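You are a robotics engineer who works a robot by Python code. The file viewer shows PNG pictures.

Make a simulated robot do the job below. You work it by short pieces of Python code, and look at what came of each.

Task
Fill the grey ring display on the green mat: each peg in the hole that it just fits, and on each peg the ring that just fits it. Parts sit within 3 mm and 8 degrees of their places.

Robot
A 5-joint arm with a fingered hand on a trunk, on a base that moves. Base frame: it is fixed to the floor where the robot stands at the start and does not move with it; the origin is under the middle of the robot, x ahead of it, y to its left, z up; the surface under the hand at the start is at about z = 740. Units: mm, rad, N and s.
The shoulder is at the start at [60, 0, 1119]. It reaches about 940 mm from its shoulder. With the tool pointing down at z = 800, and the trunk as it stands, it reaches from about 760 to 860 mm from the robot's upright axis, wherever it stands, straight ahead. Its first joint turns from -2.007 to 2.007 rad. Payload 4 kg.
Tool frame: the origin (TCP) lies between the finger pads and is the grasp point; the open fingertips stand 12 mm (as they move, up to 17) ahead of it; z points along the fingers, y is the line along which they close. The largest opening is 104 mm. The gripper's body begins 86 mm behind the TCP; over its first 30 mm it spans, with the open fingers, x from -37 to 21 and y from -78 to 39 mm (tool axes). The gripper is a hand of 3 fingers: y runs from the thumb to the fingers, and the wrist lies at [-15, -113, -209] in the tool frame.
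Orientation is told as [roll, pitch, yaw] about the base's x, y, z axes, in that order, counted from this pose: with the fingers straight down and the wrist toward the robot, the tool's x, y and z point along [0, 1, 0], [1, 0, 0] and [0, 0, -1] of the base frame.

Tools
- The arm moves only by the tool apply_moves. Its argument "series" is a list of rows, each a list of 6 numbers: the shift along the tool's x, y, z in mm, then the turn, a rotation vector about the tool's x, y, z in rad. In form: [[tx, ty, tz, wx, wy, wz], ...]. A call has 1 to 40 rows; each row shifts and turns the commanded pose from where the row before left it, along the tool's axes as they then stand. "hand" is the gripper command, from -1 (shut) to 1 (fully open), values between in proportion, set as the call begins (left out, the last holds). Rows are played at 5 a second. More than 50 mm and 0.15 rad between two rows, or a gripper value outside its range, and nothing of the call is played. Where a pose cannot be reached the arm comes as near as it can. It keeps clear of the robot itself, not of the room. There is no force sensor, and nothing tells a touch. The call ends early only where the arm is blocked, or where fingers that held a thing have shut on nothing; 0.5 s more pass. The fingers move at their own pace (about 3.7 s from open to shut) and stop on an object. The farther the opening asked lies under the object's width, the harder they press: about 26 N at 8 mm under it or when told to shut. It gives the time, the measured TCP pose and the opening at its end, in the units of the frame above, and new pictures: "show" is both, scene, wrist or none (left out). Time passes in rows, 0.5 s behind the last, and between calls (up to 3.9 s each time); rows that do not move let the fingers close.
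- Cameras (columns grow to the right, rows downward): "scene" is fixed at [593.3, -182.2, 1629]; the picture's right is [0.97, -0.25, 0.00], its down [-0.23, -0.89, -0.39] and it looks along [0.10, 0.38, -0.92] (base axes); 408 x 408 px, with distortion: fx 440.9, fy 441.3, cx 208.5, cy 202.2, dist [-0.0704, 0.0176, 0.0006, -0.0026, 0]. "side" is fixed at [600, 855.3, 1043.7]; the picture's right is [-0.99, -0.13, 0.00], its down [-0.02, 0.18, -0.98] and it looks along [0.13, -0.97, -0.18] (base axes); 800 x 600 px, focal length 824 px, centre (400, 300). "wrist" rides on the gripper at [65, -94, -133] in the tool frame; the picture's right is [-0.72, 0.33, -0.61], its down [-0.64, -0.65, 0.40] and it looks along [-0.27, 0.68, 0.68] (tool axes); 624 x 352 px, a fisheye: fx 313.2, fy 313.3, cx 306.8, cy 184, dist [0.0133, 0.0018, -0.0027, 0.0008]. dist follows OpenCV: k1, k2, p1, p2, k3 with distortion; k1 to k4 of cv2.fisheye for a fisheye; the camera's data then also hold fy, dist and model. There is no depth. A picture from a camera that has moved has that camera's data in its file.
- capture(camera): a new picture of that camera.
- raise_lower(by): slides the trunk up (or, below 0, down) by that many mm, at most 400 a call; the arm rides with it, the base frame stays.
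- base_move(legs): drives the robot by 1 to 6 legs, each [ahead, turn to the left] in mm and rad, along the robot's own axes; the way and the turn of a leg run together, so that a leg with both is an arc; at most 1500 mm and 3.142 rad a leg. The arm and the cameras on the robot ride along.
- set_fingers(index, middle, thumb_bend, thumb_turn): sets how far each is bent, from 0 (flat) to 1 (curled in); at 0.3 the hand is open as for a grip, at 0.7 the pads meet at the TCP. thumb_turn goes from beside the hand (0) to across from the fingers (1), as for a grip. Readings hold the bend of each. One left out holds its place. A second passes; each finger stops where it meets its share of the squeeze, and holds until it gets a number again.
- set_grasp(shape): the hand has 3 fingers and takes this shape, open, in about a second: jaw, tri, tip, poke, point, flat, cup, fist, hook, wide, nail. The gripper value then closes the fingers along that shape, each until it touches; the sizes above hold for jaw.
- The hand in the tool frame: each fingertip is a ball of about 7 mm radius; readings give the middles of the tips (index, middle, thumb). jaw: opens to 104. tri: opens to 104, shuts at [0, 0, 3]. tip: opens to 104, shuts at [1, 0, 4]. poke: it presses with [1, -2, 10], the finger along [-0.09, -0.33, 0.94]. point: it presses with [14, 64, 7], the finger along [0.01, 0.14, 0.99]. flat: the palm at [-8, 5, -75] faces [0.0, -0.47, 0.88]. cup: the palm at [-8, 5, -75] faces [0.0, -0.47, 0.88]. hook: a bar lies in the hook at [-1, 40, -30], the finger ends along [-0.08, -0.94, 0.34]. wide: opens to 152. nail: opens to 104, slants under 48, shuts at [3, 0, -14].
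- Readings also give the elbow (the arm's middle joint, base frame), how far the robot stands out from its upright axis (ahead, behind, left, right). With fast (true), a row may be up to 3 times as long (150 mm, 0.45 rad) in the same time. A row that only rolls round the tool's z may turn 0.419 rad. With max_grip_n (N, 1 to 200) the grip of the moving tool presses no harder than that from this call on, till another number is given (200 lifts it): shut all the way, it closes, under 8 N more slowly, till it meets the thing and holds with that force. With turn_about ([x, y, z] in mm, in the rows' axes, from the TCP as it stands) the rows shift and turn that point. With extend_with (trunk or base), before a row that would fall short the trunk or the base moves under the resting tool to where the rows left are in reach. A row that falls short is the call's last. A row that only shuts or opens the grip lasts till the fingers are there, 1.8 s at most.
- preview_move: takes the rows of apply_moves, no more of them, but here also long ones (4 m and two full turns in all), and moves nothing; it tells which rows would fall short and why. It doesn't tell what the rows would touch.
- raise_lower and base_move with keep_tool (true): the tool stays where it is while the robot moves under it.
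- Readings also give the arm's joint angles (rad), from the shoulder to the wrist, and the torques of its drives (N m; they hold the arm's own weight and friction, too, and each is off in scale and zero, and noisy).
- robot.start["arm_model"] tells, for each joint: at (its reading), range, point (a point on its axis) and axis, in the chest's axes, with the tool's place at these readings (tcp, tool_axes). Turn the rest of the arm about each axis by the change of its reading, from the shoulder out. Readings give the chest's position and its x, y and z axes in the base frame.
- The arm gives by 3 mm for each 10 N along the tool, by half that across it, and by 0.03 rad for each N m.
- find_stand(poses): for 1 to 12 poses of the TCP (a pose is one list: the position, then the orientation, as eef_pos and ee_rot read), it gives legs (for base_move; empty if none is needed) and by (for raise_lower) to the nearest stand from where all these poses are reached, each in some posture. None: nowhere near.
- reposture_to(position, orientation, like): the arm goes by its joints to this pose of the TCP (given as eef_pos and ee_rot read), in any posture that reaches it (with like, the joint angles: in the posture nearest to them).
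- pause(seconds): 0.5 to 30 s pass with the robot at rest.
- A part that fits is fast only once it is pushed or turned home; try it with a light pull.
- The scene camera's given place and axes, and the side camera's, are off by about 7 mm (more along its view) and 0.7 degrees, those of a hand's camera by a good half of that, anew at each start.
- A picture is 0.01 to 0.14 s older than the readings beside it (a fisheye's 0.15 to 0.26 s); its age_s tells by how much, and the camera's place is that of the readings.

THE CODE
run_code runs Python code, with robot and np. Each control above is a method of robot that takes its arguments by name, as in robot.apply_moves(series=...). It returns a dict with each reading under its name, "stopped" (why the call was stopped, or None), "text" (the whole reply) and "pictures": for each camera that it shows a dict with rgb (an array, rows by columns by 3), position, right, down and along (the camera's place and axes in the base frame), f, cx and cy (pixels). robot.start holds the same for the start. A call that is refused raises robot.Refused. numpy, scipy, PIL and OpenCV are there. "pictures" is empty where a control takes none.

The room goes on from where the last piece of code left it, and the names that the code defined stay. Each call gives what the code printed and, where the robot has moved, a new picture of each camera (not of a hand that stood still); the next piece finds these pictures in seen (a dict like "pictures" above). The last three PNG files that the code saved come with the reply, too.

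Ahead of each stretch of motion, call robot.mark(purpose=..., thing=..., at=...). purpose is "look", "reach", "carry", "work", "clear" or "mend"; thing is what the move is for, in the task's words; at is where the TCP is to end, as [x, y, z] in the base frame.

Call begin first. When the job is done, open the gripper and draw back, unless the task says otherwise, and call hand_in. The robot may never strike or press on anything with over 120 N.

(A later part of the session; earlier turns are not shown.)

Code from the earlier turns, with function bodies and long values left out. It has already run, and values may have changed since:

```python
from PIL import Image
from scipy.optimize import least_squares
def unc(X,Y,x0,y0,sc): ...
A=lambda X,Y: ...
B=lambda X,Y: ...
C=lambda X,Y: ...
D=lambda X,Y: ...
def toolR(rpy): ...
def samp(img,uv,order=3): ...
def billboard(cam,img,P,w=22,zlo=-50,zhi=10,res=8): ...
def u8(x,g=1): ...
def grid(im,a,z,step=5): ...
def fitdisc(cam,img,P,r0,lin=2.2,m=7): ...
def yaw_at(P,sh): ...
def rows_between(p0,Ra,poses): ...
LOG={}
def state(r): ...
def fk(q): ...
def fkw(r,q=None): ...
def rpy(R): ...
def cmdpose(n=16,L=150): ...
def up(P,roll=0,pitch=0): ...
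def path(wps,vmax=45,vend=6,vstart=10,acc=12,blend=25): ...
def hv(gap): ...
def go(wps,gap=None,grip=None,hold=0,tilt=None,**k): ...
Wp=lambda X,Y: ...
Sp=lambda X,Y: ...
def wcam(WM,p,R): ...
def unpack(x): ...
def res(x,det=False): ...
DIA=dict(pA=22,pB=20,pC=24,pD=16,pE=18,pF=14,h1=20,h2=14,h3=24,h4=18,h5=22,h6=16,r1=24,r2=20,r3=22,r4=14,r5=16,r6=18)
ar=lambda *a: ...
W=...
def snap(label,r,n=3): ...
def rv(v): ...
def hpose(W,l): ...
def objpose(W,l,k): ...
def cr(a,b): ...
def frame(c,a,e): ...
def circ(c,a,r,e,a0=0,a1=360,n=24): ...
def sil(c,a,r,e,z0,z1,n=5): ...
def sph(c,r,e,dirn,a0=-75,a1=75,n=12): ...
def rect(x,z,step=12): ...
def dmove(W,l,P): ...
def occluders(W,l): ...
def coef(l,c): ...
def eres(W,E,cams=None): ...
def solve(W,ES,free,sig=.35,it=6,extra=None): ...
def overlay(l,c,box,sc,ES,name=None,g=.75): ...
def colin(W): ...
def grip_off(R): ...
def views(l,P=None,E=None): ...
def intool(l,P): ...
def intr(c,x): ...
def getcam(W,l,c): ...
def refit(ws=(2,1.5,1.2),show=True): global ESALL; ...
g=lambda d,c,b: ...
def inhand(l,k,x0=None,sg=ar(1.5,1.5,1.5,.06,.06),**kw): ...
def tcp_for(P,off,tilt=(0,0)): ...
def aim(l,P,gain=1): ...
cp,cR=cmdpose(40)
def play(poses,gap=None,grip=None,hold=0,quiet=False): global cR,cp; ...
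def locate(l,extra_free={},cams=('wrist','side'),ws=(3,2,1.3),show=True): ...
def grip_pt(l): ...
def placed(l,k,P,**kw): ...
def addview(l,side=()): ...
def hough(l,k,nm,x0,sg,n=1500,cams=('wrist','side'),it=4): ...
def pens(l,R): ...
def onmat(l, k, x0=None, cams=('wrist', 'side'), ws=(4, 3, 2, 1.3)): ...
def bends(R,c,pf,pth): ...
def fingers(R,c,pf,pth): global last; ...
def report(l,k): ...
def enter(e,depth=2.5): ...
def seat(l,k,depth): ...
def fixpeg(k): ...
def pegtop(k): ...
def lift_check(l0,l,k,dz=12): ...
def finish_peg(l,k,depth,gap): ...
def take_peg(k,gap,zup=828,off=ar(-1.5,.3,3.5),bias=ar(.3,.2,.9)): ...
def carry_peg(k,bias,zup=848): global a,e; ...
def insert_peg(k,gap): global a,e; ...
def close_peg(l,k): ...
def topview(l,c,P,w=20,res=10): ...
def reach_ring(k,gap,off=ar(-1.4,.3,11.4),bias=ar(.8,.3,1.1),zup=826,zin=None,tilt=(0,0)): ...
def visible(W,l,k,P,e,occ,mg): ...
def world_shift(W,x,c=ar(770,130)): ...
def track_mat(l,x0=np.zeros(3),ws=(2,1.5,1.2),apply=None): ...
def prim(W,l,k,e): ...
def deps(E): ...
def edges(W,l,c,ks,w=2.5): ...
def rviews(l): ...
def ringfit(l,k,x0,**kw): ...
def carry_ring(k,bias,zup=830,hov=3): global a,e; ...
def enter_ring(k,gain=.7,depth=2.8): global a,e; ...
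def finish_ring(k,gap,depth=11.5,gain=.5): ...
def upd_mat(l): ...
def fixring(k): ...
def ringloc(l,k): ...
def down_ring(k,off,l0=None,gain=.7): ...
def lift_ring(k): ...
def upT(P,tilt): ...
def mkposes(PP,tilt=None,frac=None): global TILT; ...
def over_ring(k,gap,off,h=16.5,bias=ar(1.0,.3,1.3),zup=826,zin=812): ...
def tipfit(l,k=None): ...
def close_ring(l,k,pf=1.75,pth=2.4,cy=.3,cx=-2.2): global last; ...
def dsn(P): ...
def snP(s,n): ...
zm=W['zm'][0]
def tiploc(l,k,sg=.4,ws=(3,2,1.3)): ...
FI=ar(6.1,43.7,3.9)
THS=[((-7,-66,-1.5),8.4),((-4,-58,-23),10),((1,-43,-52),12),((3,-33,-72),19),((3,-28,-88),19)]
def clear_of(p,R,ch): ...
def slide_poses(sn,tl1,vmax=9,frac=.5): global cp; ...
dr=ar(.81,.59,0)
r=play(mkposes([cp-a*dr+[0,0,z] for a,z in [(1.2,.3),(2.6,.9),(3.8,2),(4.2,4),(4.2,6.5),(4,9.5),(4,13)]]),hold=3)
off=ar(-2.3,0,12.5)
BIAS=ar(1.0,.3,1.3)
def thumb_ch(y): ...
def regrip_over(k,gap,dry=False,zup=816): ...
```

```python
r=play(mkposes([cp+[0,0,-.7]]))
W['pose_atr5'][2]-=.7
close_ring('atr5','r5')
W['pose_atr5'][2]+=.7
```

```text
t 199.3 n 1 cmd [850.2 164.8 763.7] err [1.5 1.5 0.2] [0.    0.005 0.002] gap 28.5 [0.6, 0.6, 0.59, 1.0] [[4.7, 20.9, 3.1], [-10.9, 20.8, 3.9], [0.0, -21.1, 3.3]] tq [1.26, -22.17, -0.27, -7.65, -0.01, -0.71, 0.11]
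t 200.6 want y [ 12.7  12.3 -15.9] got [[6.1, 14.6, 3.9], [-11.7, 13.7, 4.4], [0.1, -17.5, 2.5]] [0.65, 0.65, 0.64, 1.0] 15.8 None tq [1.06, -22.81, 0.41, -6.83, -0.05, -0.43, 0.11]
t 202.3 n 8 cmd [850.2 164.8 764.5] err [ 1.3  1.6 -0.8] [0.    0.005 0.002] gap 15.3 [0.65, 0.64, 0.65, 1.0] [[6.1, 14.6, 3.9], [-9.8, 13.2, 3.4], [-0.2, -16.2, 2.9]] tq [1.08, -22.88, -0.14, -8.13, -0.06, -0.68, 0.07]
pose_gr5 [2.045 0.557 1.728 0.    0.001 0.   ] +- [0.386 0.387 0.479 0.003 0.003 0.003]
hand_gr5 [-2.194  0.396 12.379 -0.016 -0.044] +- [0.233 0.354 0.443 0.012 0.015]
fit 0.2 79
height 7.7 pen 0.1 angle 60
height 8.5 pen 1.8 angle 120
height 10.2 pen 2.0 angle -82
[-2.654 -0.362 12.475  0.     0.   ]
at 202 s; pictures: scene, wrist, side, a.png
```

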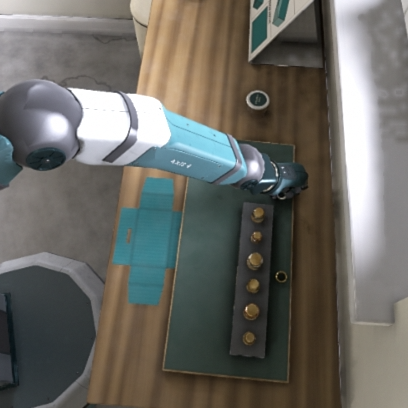

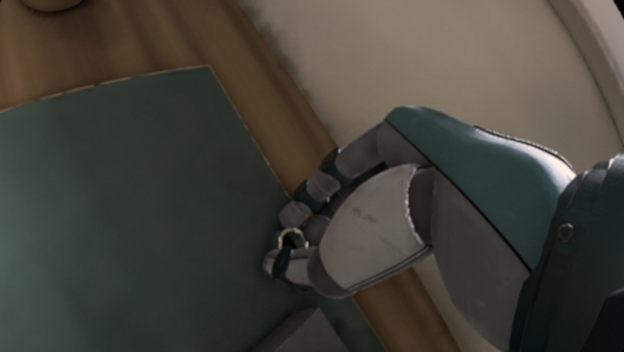

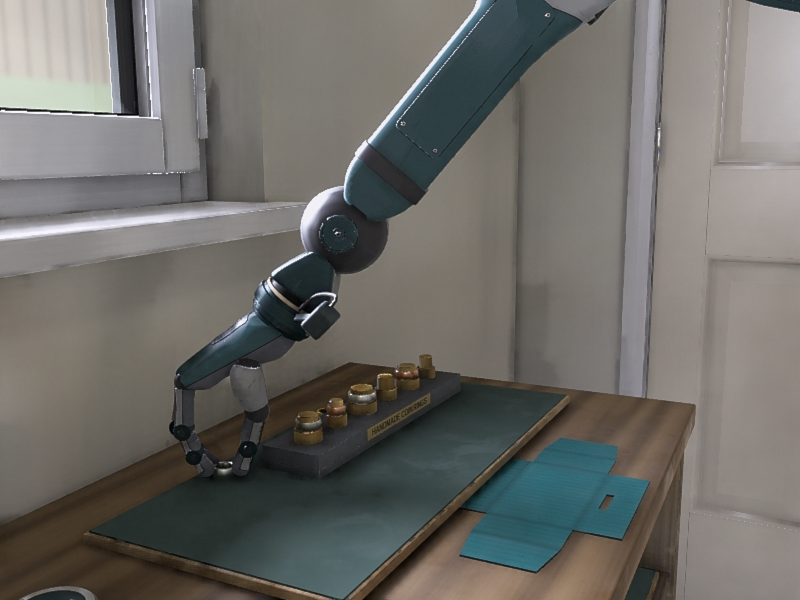

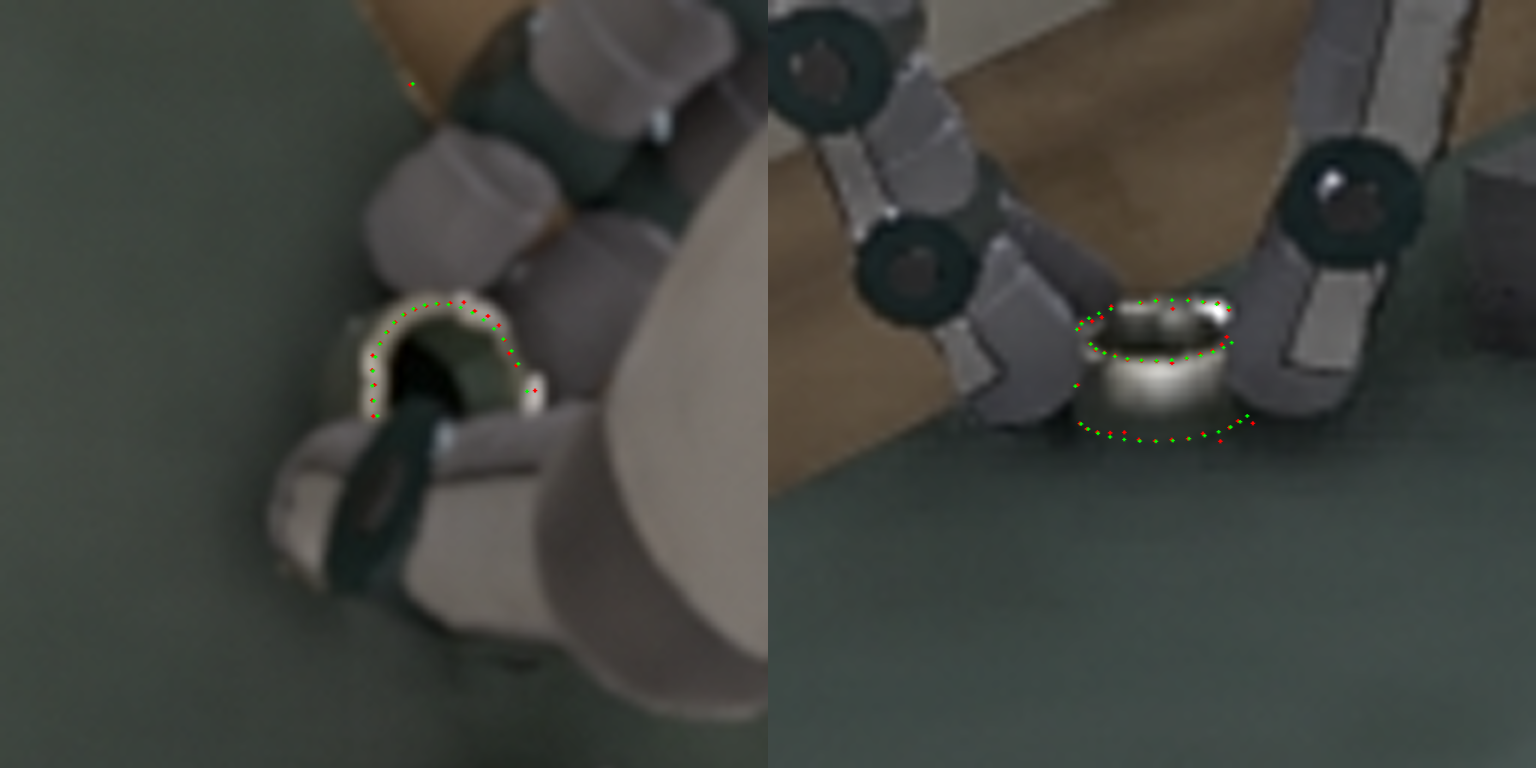

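```python
ims=[]
for l in ['lr4','lr3','gr5']:
    ims.append(overlay(l,'wrist',(258,192,338,272),7,[]))
Image.fromarray(np.hstack(ims)).save('a.png')
def fit_tip(l,i):
    keep=[list(f) for f in LOG[l]['r']['fingertips']]; x0=np.array(keep[i]); x=x0.copy()
    def setf(x): q=[list(f) for f in keep]; q[i]=list(x); LOG[l]['r']['fingertips']=q
    for w in (2,1.3):
        setf(x); E=edges(W,l,'side',['f%d'%i],w)+edges(W,l,'wrist',['f%d'%i],w)
        def rs(x): setf(x); return np.concatenate([eres(W,e)*e['w']/.4 for e in E]+[(x-x0)/.7])
        x=least_squares(rs,x,loss='soft_l1').x
    LOG[l]['r']['fingertips']=keep; return x,[(e['c'],int(e['ok'].sum())) for e in E]
for l in ['lr4','lr3','lr1','gr5']:
    x,n=fit_tip(l,0); print(l,x,n,'pen',DIA[l[1:]]/2+2.15+6.8-np.linalg.norm((x-W['hand_'+l][:3])[:2]))
```

```text
lr4 [ 7.407 14.87   4.38 ] [('side', 9), ('wrist', 7)] pen 0.26262301142966216
lr3 [ 7.493 17.656  3.416] [('side', 8), ('wrist', 6)] pen 1.0796849792722796
lr1 [ 5.937 17.287  3.554] [('side', 9), ('wrist', 6)] pen 0.7610575052565309
gr5 [ 6.697 13.979  3.973] [('side', 9), ('wrist', 7)] pen 0.7167287052410316
at 202 s; pictures: a.png
```

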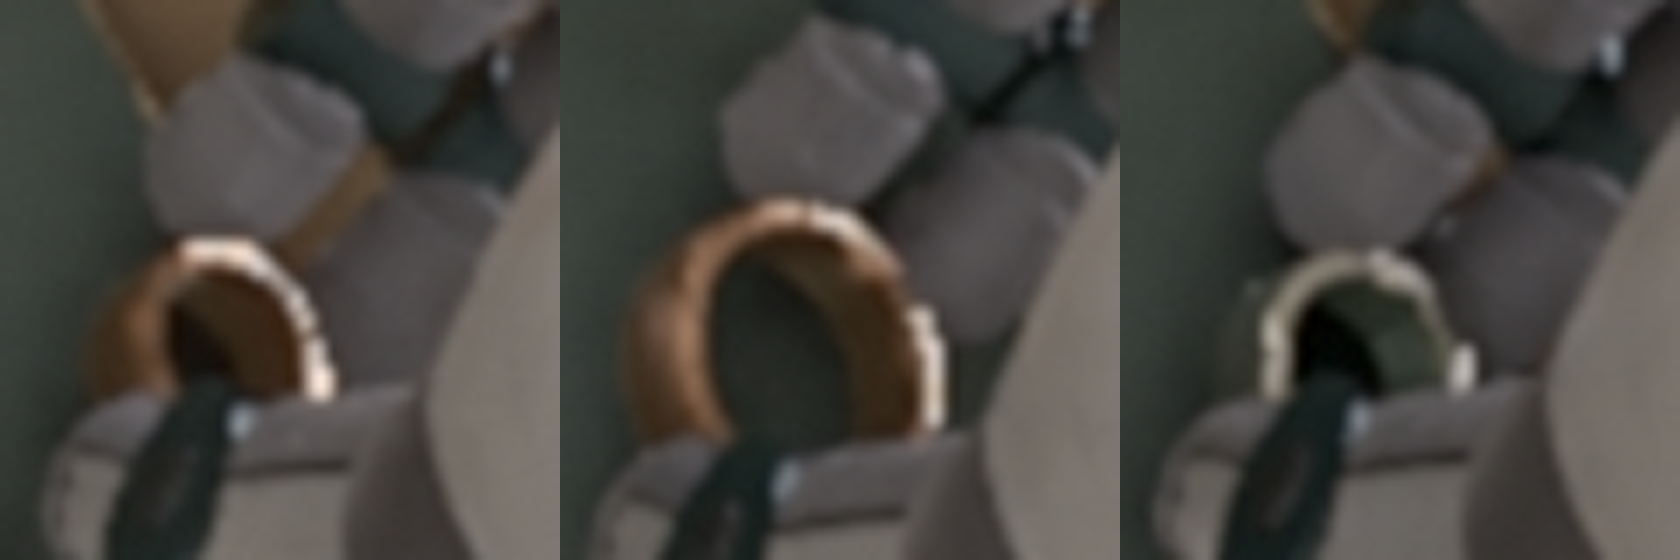

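```python
ok=lift_ring('r5'); print(ok)
if ok:
    BIAS=ar(1.0,.4,1.4); carry_ring('r5',ar(1.0,.3,1.4),zup=828)
```

```text
t 203.8 n 7 cmd [850.2 164.8 773.5] err [-0.   1.1  1.1] [0.    0.005 0.002] gap 15.3 [0.65, 0.64, 0.65, 1.0] [[6.1, 14.6, 3.9], [-9.8, 13.2, 3.4], [-0.2, -16.2, 2.9]] tq [0.67, -22.12, 0.74, -7.47, -0.06, -0.66, 0.06]
pose_lr5 [ 1.494 -0.001  1.464 -0.     0.001  0.   ] +- [0.374 0.359 0.453 0.003 0.003 0.003]
hand_lr5 [-2.239  0.565 12.592 -0.014 -0.049] +- [0.225 0.353 0.435 0.011 0.015]
fit 0.17 74
height 7.9 pen 0.2 angle 60
height 8.7 pen 1.9 angle 120
height 10.5 pen 1.9 angle -82
change [-0.045  0.168  0.213  0.001 -0.004] 56 0.15304151491665605
True
t 208.3 n 22 cmd [ 694.4 -109.3  814.8] err [ 1.7  0.9 -0.4] [-0.001  0.004  0.002] gap 15.3 [0.65, 0.64, 0.65, 1.0] [[6.1, 14.6, 3.9], [-9.8, 13.2, 3.4], [-0.2, -16.2, 2.9]] tq [0.74, -19.14, 0.16, -6.24, -0.04, -0.58, 0.06]
pose_hr5 [1.186 0.66  2.701 0.004 0.002 0.005] +- [0.094 0.069 0.176 0.001 0.001 0.001]
hand_hr5 [-2.227  1.09  13.501 -0.049 -0.065] +- [0.251 0.24  0.234 0.022 0.019]
w_pD [ 694.698 -111.395  760.626    0.       0.   ] +- [0.083 0.118 0.097 0.    0.   ]
fit 0.23 351
>> underside minus mouth [0.43 0.42 3.34] axis [-0.036 -0.029]
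at 208 s; pictures: scene, wrist, side, a.png
```

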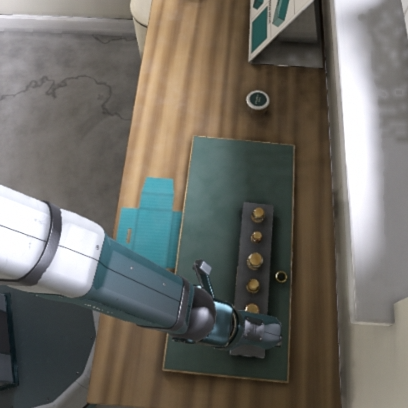

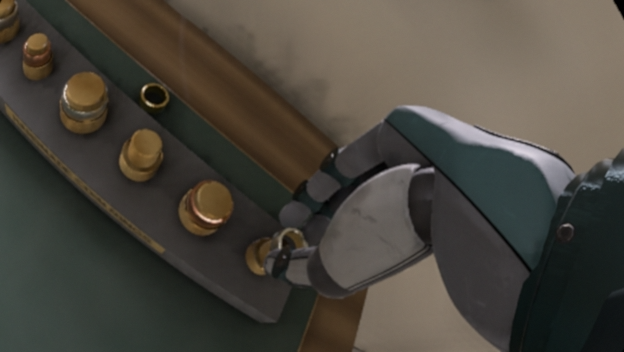

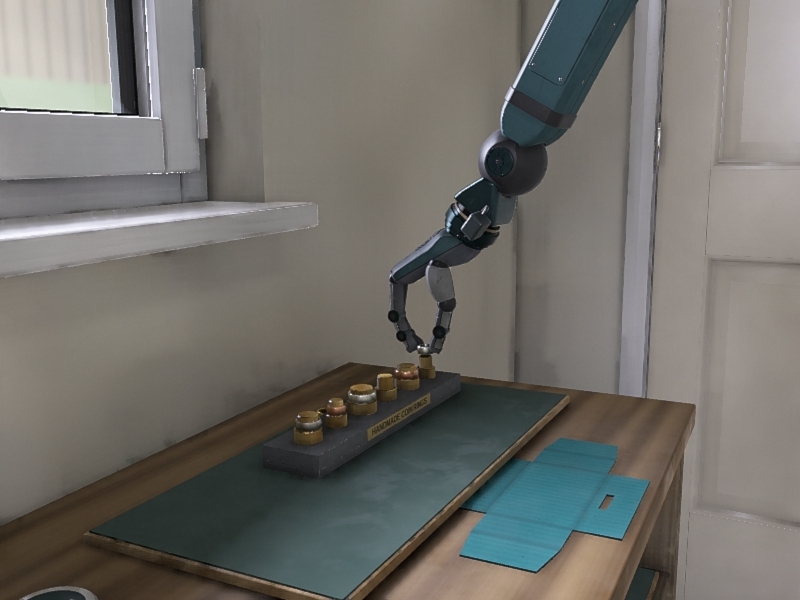

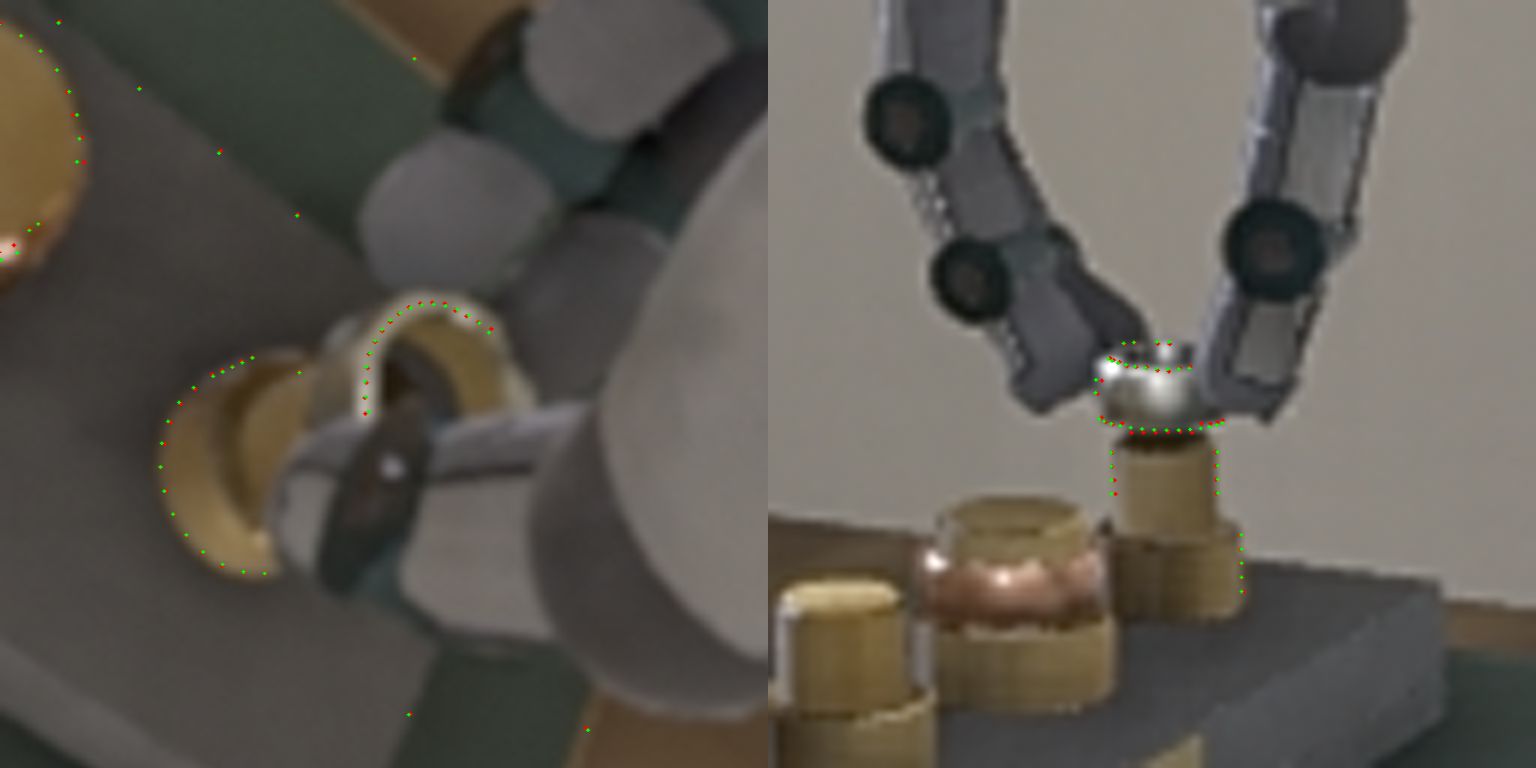

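```python
enter_ring('r5')
```

```text
t 210.2 n 9 cmd [ 694.1 -109.6  808.6] err [ 1.2 -0.   0.9] [-0.001  0.004  0.003] gap 15.3 [0.65, 0.64, 0.65, 1.0] [[6.1, 14.6, 3.9], [-9.8, 13.2, 3.4], [-0.2, -16.2, 2.9]] tq [1.11, -19.34, 0.2, -6.44, -0.02, -0.65, 0.12]
pose_ir5 [0.818 0.392 2.847 0.001 0.005 0.004] +- [0.09  0.064 0.171 0.001 0.001 0.001]
hand_ir5 [-2.051  1.24  13.787 -0.072 -0.063] +- [0.264 0.235 0.231 0.022 0.018]
w_pD [ 694.658 -111.475  760.641    0.       0.   ] +- [0.088 0.114 0.097 0.    0.   ]
fit 0.22 339
>> underside minus mouth [-0.04  0.01 -2.95] axis [-0.041 -0.048]
at 210 s; pictures: scene, wrist, side, a.png
```

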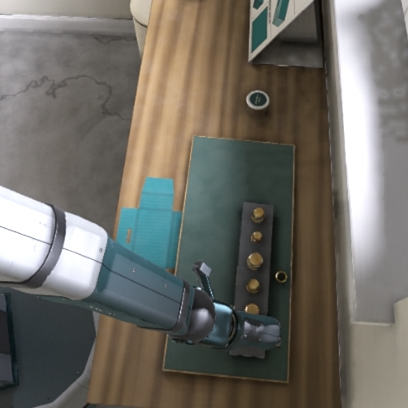

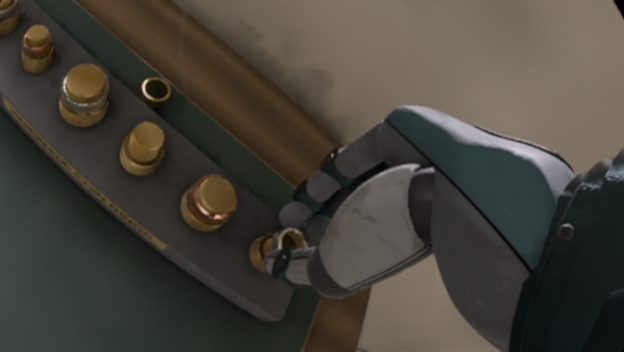

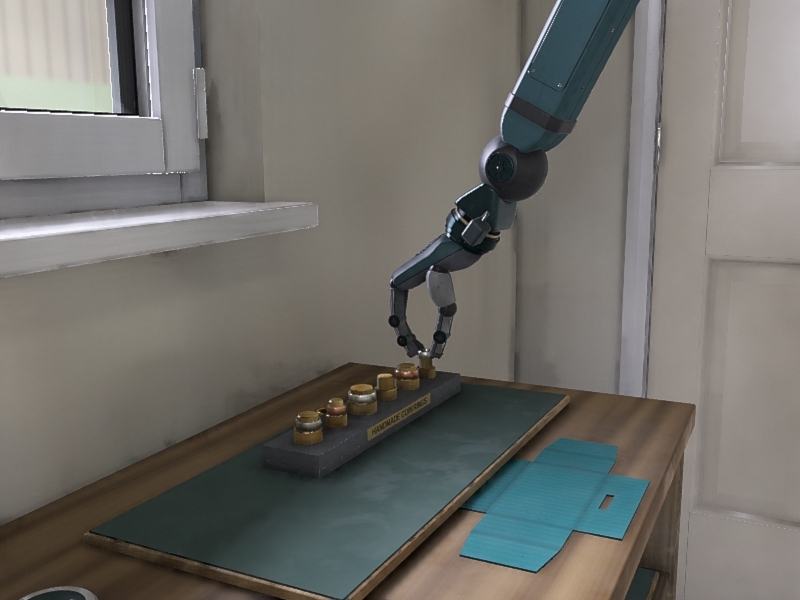

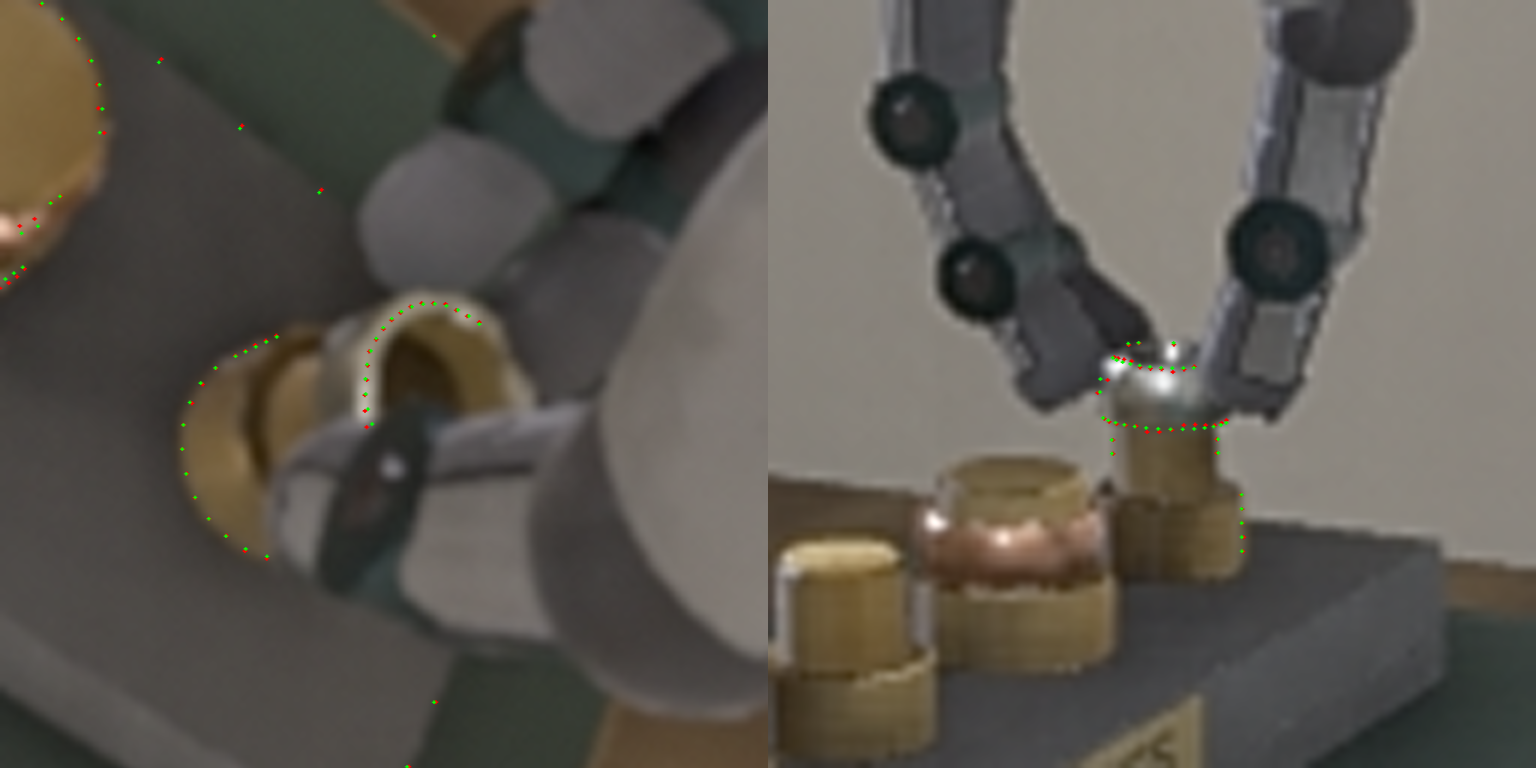

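```python
finish_ring('r5',30,depth=11.5,gain=.4)
```

```text
t 211.4 n 5 cmd [ 694.2 -109.5  800.1] err [1.  0.4 1.5] [-0.001  0.004  0.003] gap 15.3 [0.65, 0.64, 0.65, 1.0] [[6.1, 14.6, 3.9], [-9.8, 13.2, 3.4], [-0.2, -16.2, 2.9]] tq [1.36, -19.01, -0.01, -6.42, -0.08, -0.72, 0.08]
t 212.8 n 3 cmd [ 694.2 -109.5  800.1] err [0.9 0.5 1.5] [-0.001  0.004  0.003] gap 31.8 [0.59, 0.59, 0.57, 1.0] [[6.2, 23.0, 3.8], [-11.2, 22.0, 4.3], [0.1, -23.0, 2.6]] tq [1.06, -18.83, 0.14, -6.31, -0.04, -0.63, 0.09]
pose_relr5 [0.964 0.185 2.803 0.003 0.003 0.004] +- [0.08  0.056 0.13  0.001 0.001 0.001]
w_r5 [ 695.24  -111.676  786.456   -0.054   -0.007] +- [0.224 0.321 0.25  0.019 0.027]
fit 0.26 319
offset from place [ 0.582 -0.201 -0.185]
at 213 s; pictures: scene, wrist, side, a.png
```

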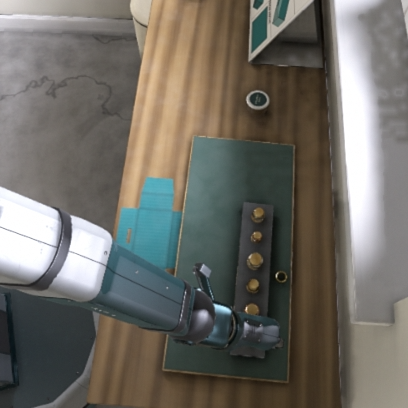

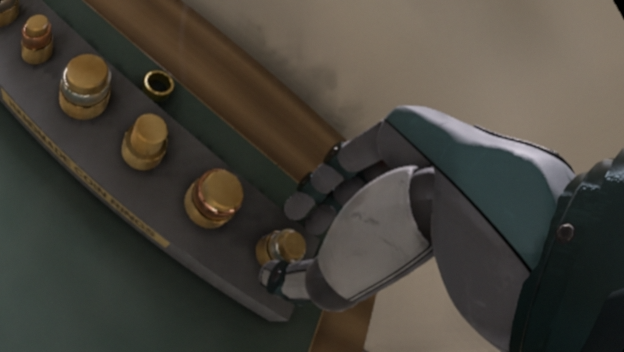

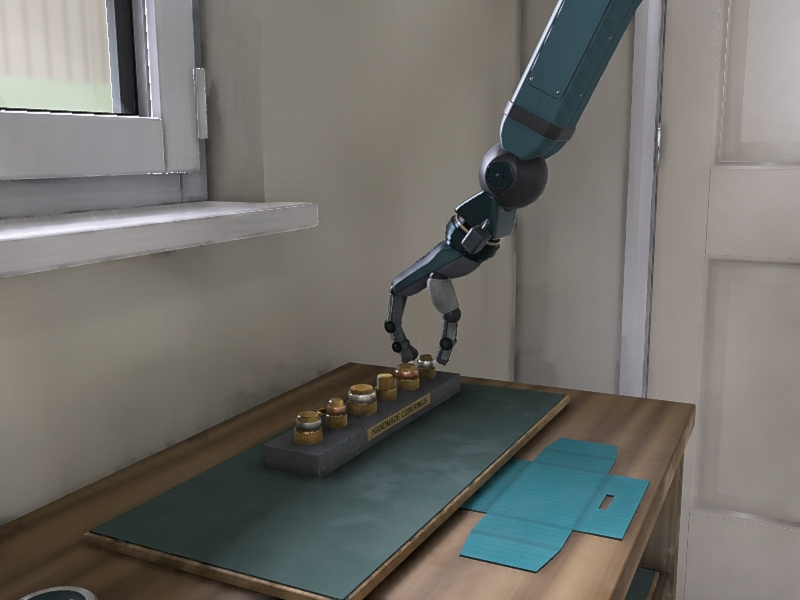

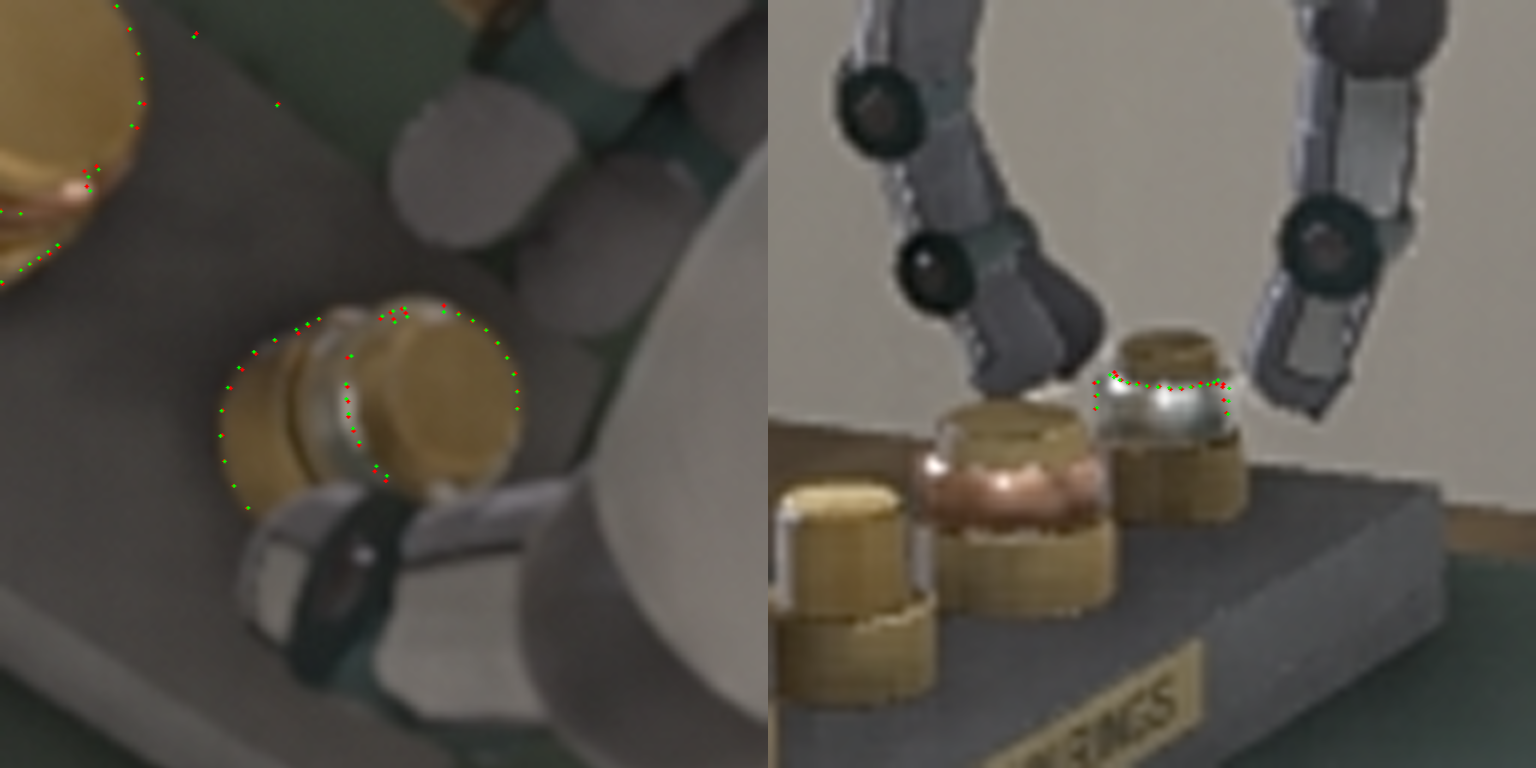

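```python
fixring('r5')
FI=ar(6.2,51.5,3.7); TL=[0,.14]; BIAS=ar(1.3,.3,1.2)
T=tcp_for([W['r6'][0]-.7,W['r6'][1],zm+19],FI,TL)-BIAS; print(T,W['r6'],dsn(W['r6']))
PS=mkposes(path([[cp[0],cp[1],828],[T[0],T[1],828],T],vmax=16,vstart=5,vend=2,acc=3,blend=16),TL)
print(np.round([clear_of(p,R,THS) for p,R in PS]))
robot.mark(purpose='reach',thing='18 mm ring',at=[float(v) for v in (T-[0,0,10]).round()])
last=r=robot.set_fingers(index=.355,middle=.15,thumb_bend=.18); print(r['t'],r['bend'],r['fingertips'],r['stopped'])
if r['fingertips'][2][1]<-45 and min(clear_of(p,R,THS) for p,R in PS)>6:
    r=play(PS,hold=3); FI=.5*(ar(6.2,r['fingertips'][0][1],3.7)+ar(*r['fingertips'][0])); snap('tv6',r); d=tiploc('tv6','r6')
```

```text
[742.165  -5.24  781.256] [794.775  -9.961] [ 5.749 58.294]
[41. 49. 57. 59. 58. 55. 54. 55. 56. 51. 43. 34. 27. 23. 21.]
214.1 [0.43, 0.42, 0.35, 1.0] [[6.4, 40.6, 4.4], [-11.3, 41.8, 8.1], [-4.7, -52.3, 3.2]] None
t 218.2 n 18 cmd [742.2  -5.2 781.3] err [ 1.4 -0.4  0.9] [-0.001  0.004  0.001] gap 103.9 [0.35, 0.15, 0.11, 1.0] [[6.5, 52.8, 4.3], [-11.0, 83.7, -3.0], [-6.4, -65.1, -2.6]] tq [1.18, -20.46, 0.25, -7.01, -0.05, -0.57, 0.1]
pose_tv6 [ 1.826  0.216  2.141 -0.    -0.002  0.006] +- [0.046 0.033 0.085 0.001 0.002 0.001]
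r6 [794.948  -9.498] +- [0.126 0.116]
fit 0.33 264
tip fit [ 6.477 53.289  3.875] reading [ 6.5 52.8  4.3] [('side', np.int64(2)), ('wrist', np.int64(11))]
ball minus ring base [ 1.463 -0.418 19.621] ring sn [ 6.243 58.29 ]
at 218 s; pictures: scene, wrist, side, a.png
```

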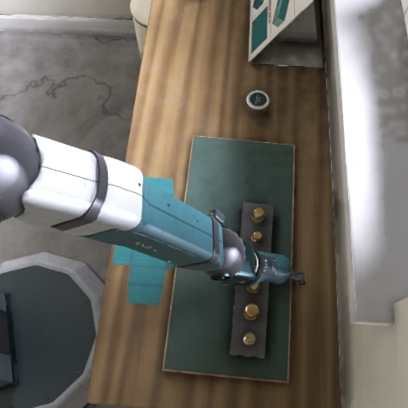

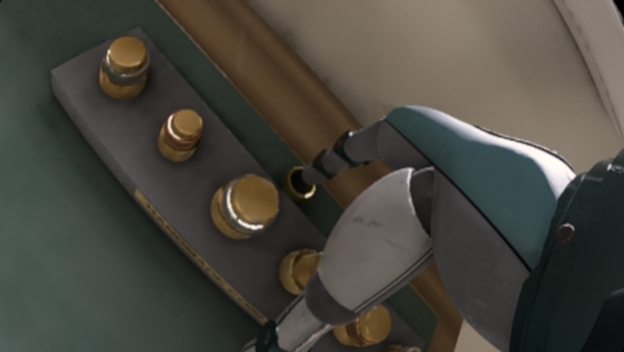

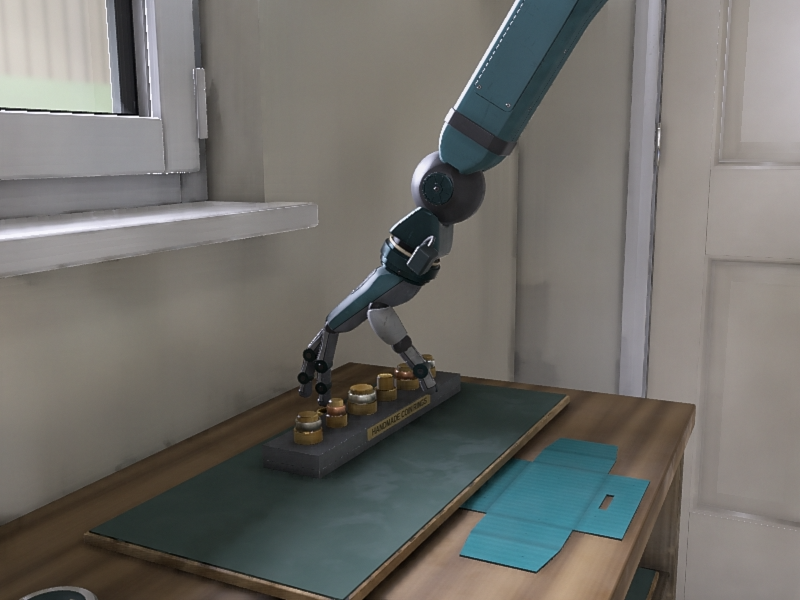

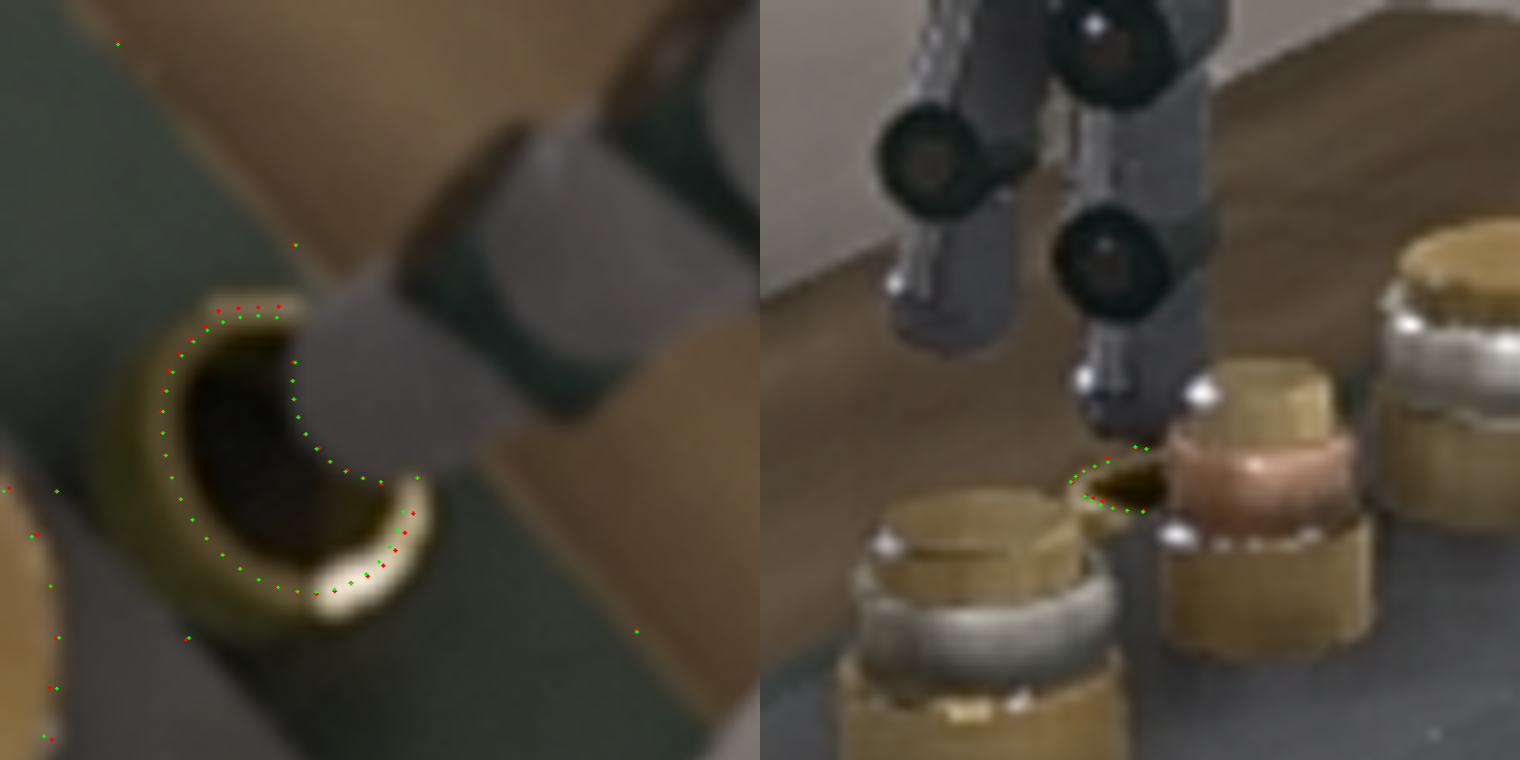

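```python
FI=ar(6.4,53,3.9)
r=go([cp+[-2,.5,-4],cp+[-2.2,.5,-10.6]],vmax=3,vstart=2.5,vend=1.2,acc=1,hold=3,blend=2)
snap('ti6',r); d=tiploc('ti6','r6',sg=1)
PS=slide_poses([(50,50),(150,49),(192,48)],.15,vmax=12,frac=.7); cl=[round(float(clear_of(p+ar(1.4,.5,1),R,THS)),1) for p,R in PS]; print(cl)
print([np.r_[dsn(p+R@ar(-11,83.7,-3)),(p+R@ar(-11,83.7,-3))[2]-zm].round() for p,R in PS[::4]])
```

```text
t 220.3 n 8 cmd [740.   -4.7 770.7] err [ 2.6 -0.4  0.7] [0.    0.004 0.001] gap 104.3 [0.35, 0.15, 0.17, 1.0] [[6.5, 52.8, 4.3], [-11.0, 83.7, -3.0], [-6.4, -65.1, -2.6]] tq [1.36, -19.9, -0.17, -6.49, -0.1, -0.57, 0.08]
pose_ti6 [ 2.002  0.269  1.707 -0.001 -0.001  0.005] +- [0.05  0.031 0.065 0.001 0.002 0.001]
r6 [794.741  -9.385] +- [0.205 0.134]
fit 0.35 269
tip fit [ 6.4 53.   3.9] reading [ 6.5 52.8  4.3] []
ball minus ring base [-0.663 -0.028  8.574] ring sn [ 6.275 58.056]
[16.9, 17.3, 17.8, 18.4, 19.0, 19.3, 19.2, 18.8, 18.3, 17.8, 17.3, 16.7, 16.1, 15.5, 15.0, 14.5, 14.1, 13.8, 13.5, 13.4]
[array([-5., 89.,  9.]), array([28., 86.,  9.]), array([78., 85.,  9.]), array([128.,  85.,   9.]), array([173.,  84.,   9.])]
at 220 s; pictures: scene, wrist, side, a.png
```

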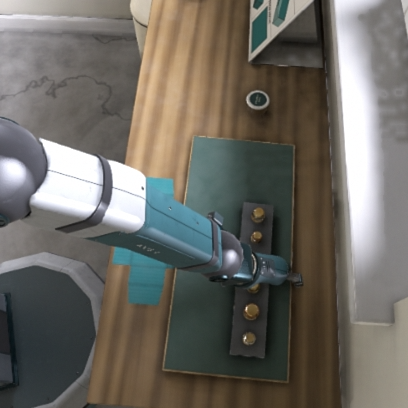

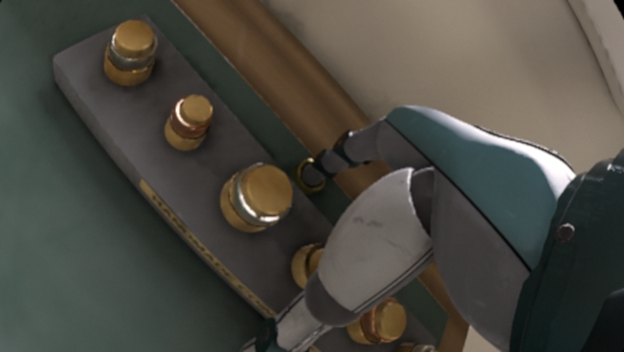

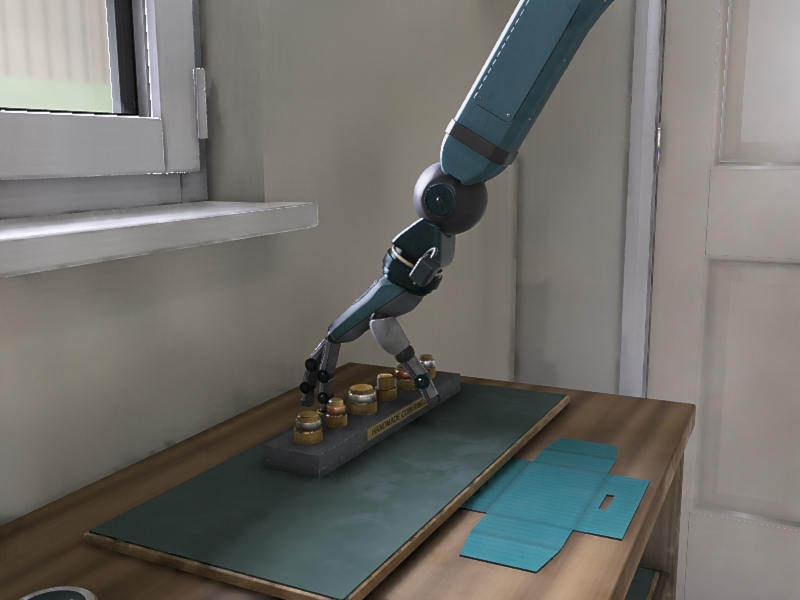

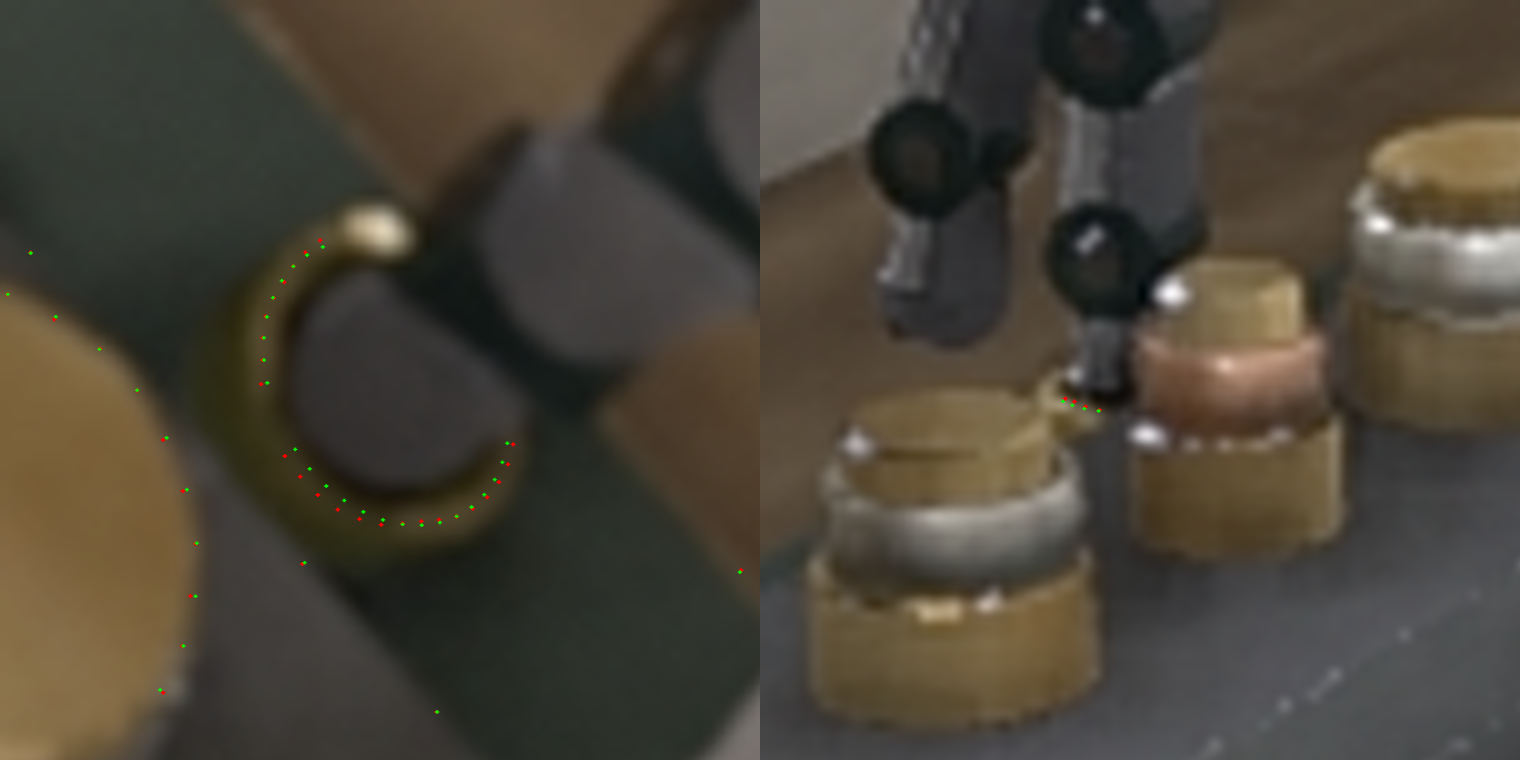

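```python
PS=slide_poses([(50,52),(150,51),(191,49)],.14,vmax=11,frac=.7); PS=[(p+[0,0,.6*(i+1)/len(PS)],R) for i,(p,R) in enumerate(PS)]
cl=[round(float(clear_of(p+ar(1.4,.5,1),R,THS)),1) for p,R in PS]; print(min(cl),len(PS))
if min(cl)>6:
    robot.mark(purpose='work',thing='18 mm ring',at=[float(v) for v in PS[-1][0].round()]); TILT=[0,.14]
    r=play(PS,hold=3); W['r6']=(cp+cR@FI)[:2]+ar(.5,-2); snap('ts6',r); d=tiploc('ts6','r6',sg=3,ws=(3,2.5,2,1.3))
```

```text
12.6 21
t 225.3 n 24 cmd [800.8 157.5 771.3] err [ 1.1  0.1 -0.2] [ 0.001  0.006 -0.001] gap 106.4 [0.35, 0.15, 0.21, 1.0] [[6.5, 52.8, 4.3], [-11.0, 83.7, -3.0], [-7.2, -67.6, -2.3]] tq [1.22, -21.95, 0.25, -7.5, -0.02, -0.55, 0.02]
pose_ts6 [2.078 0.582 0.961 0.001 0.    0.   ] +- [0.444 0.277 0.561 0.003 0.003 0.003]
r6 [854.016 165.382] +- [0.131 0.183]
fit 0.22 78
tip fit [ 6.365 52.913  3.891] reading [ 6.5 52.8  4.3] [('side', np.int64(1))]
ball minus ring base [0.393 1.521 8.368] ring sn [190.679  50.832]
at 225 s; pictures: scene, wrist, side, a.png
```

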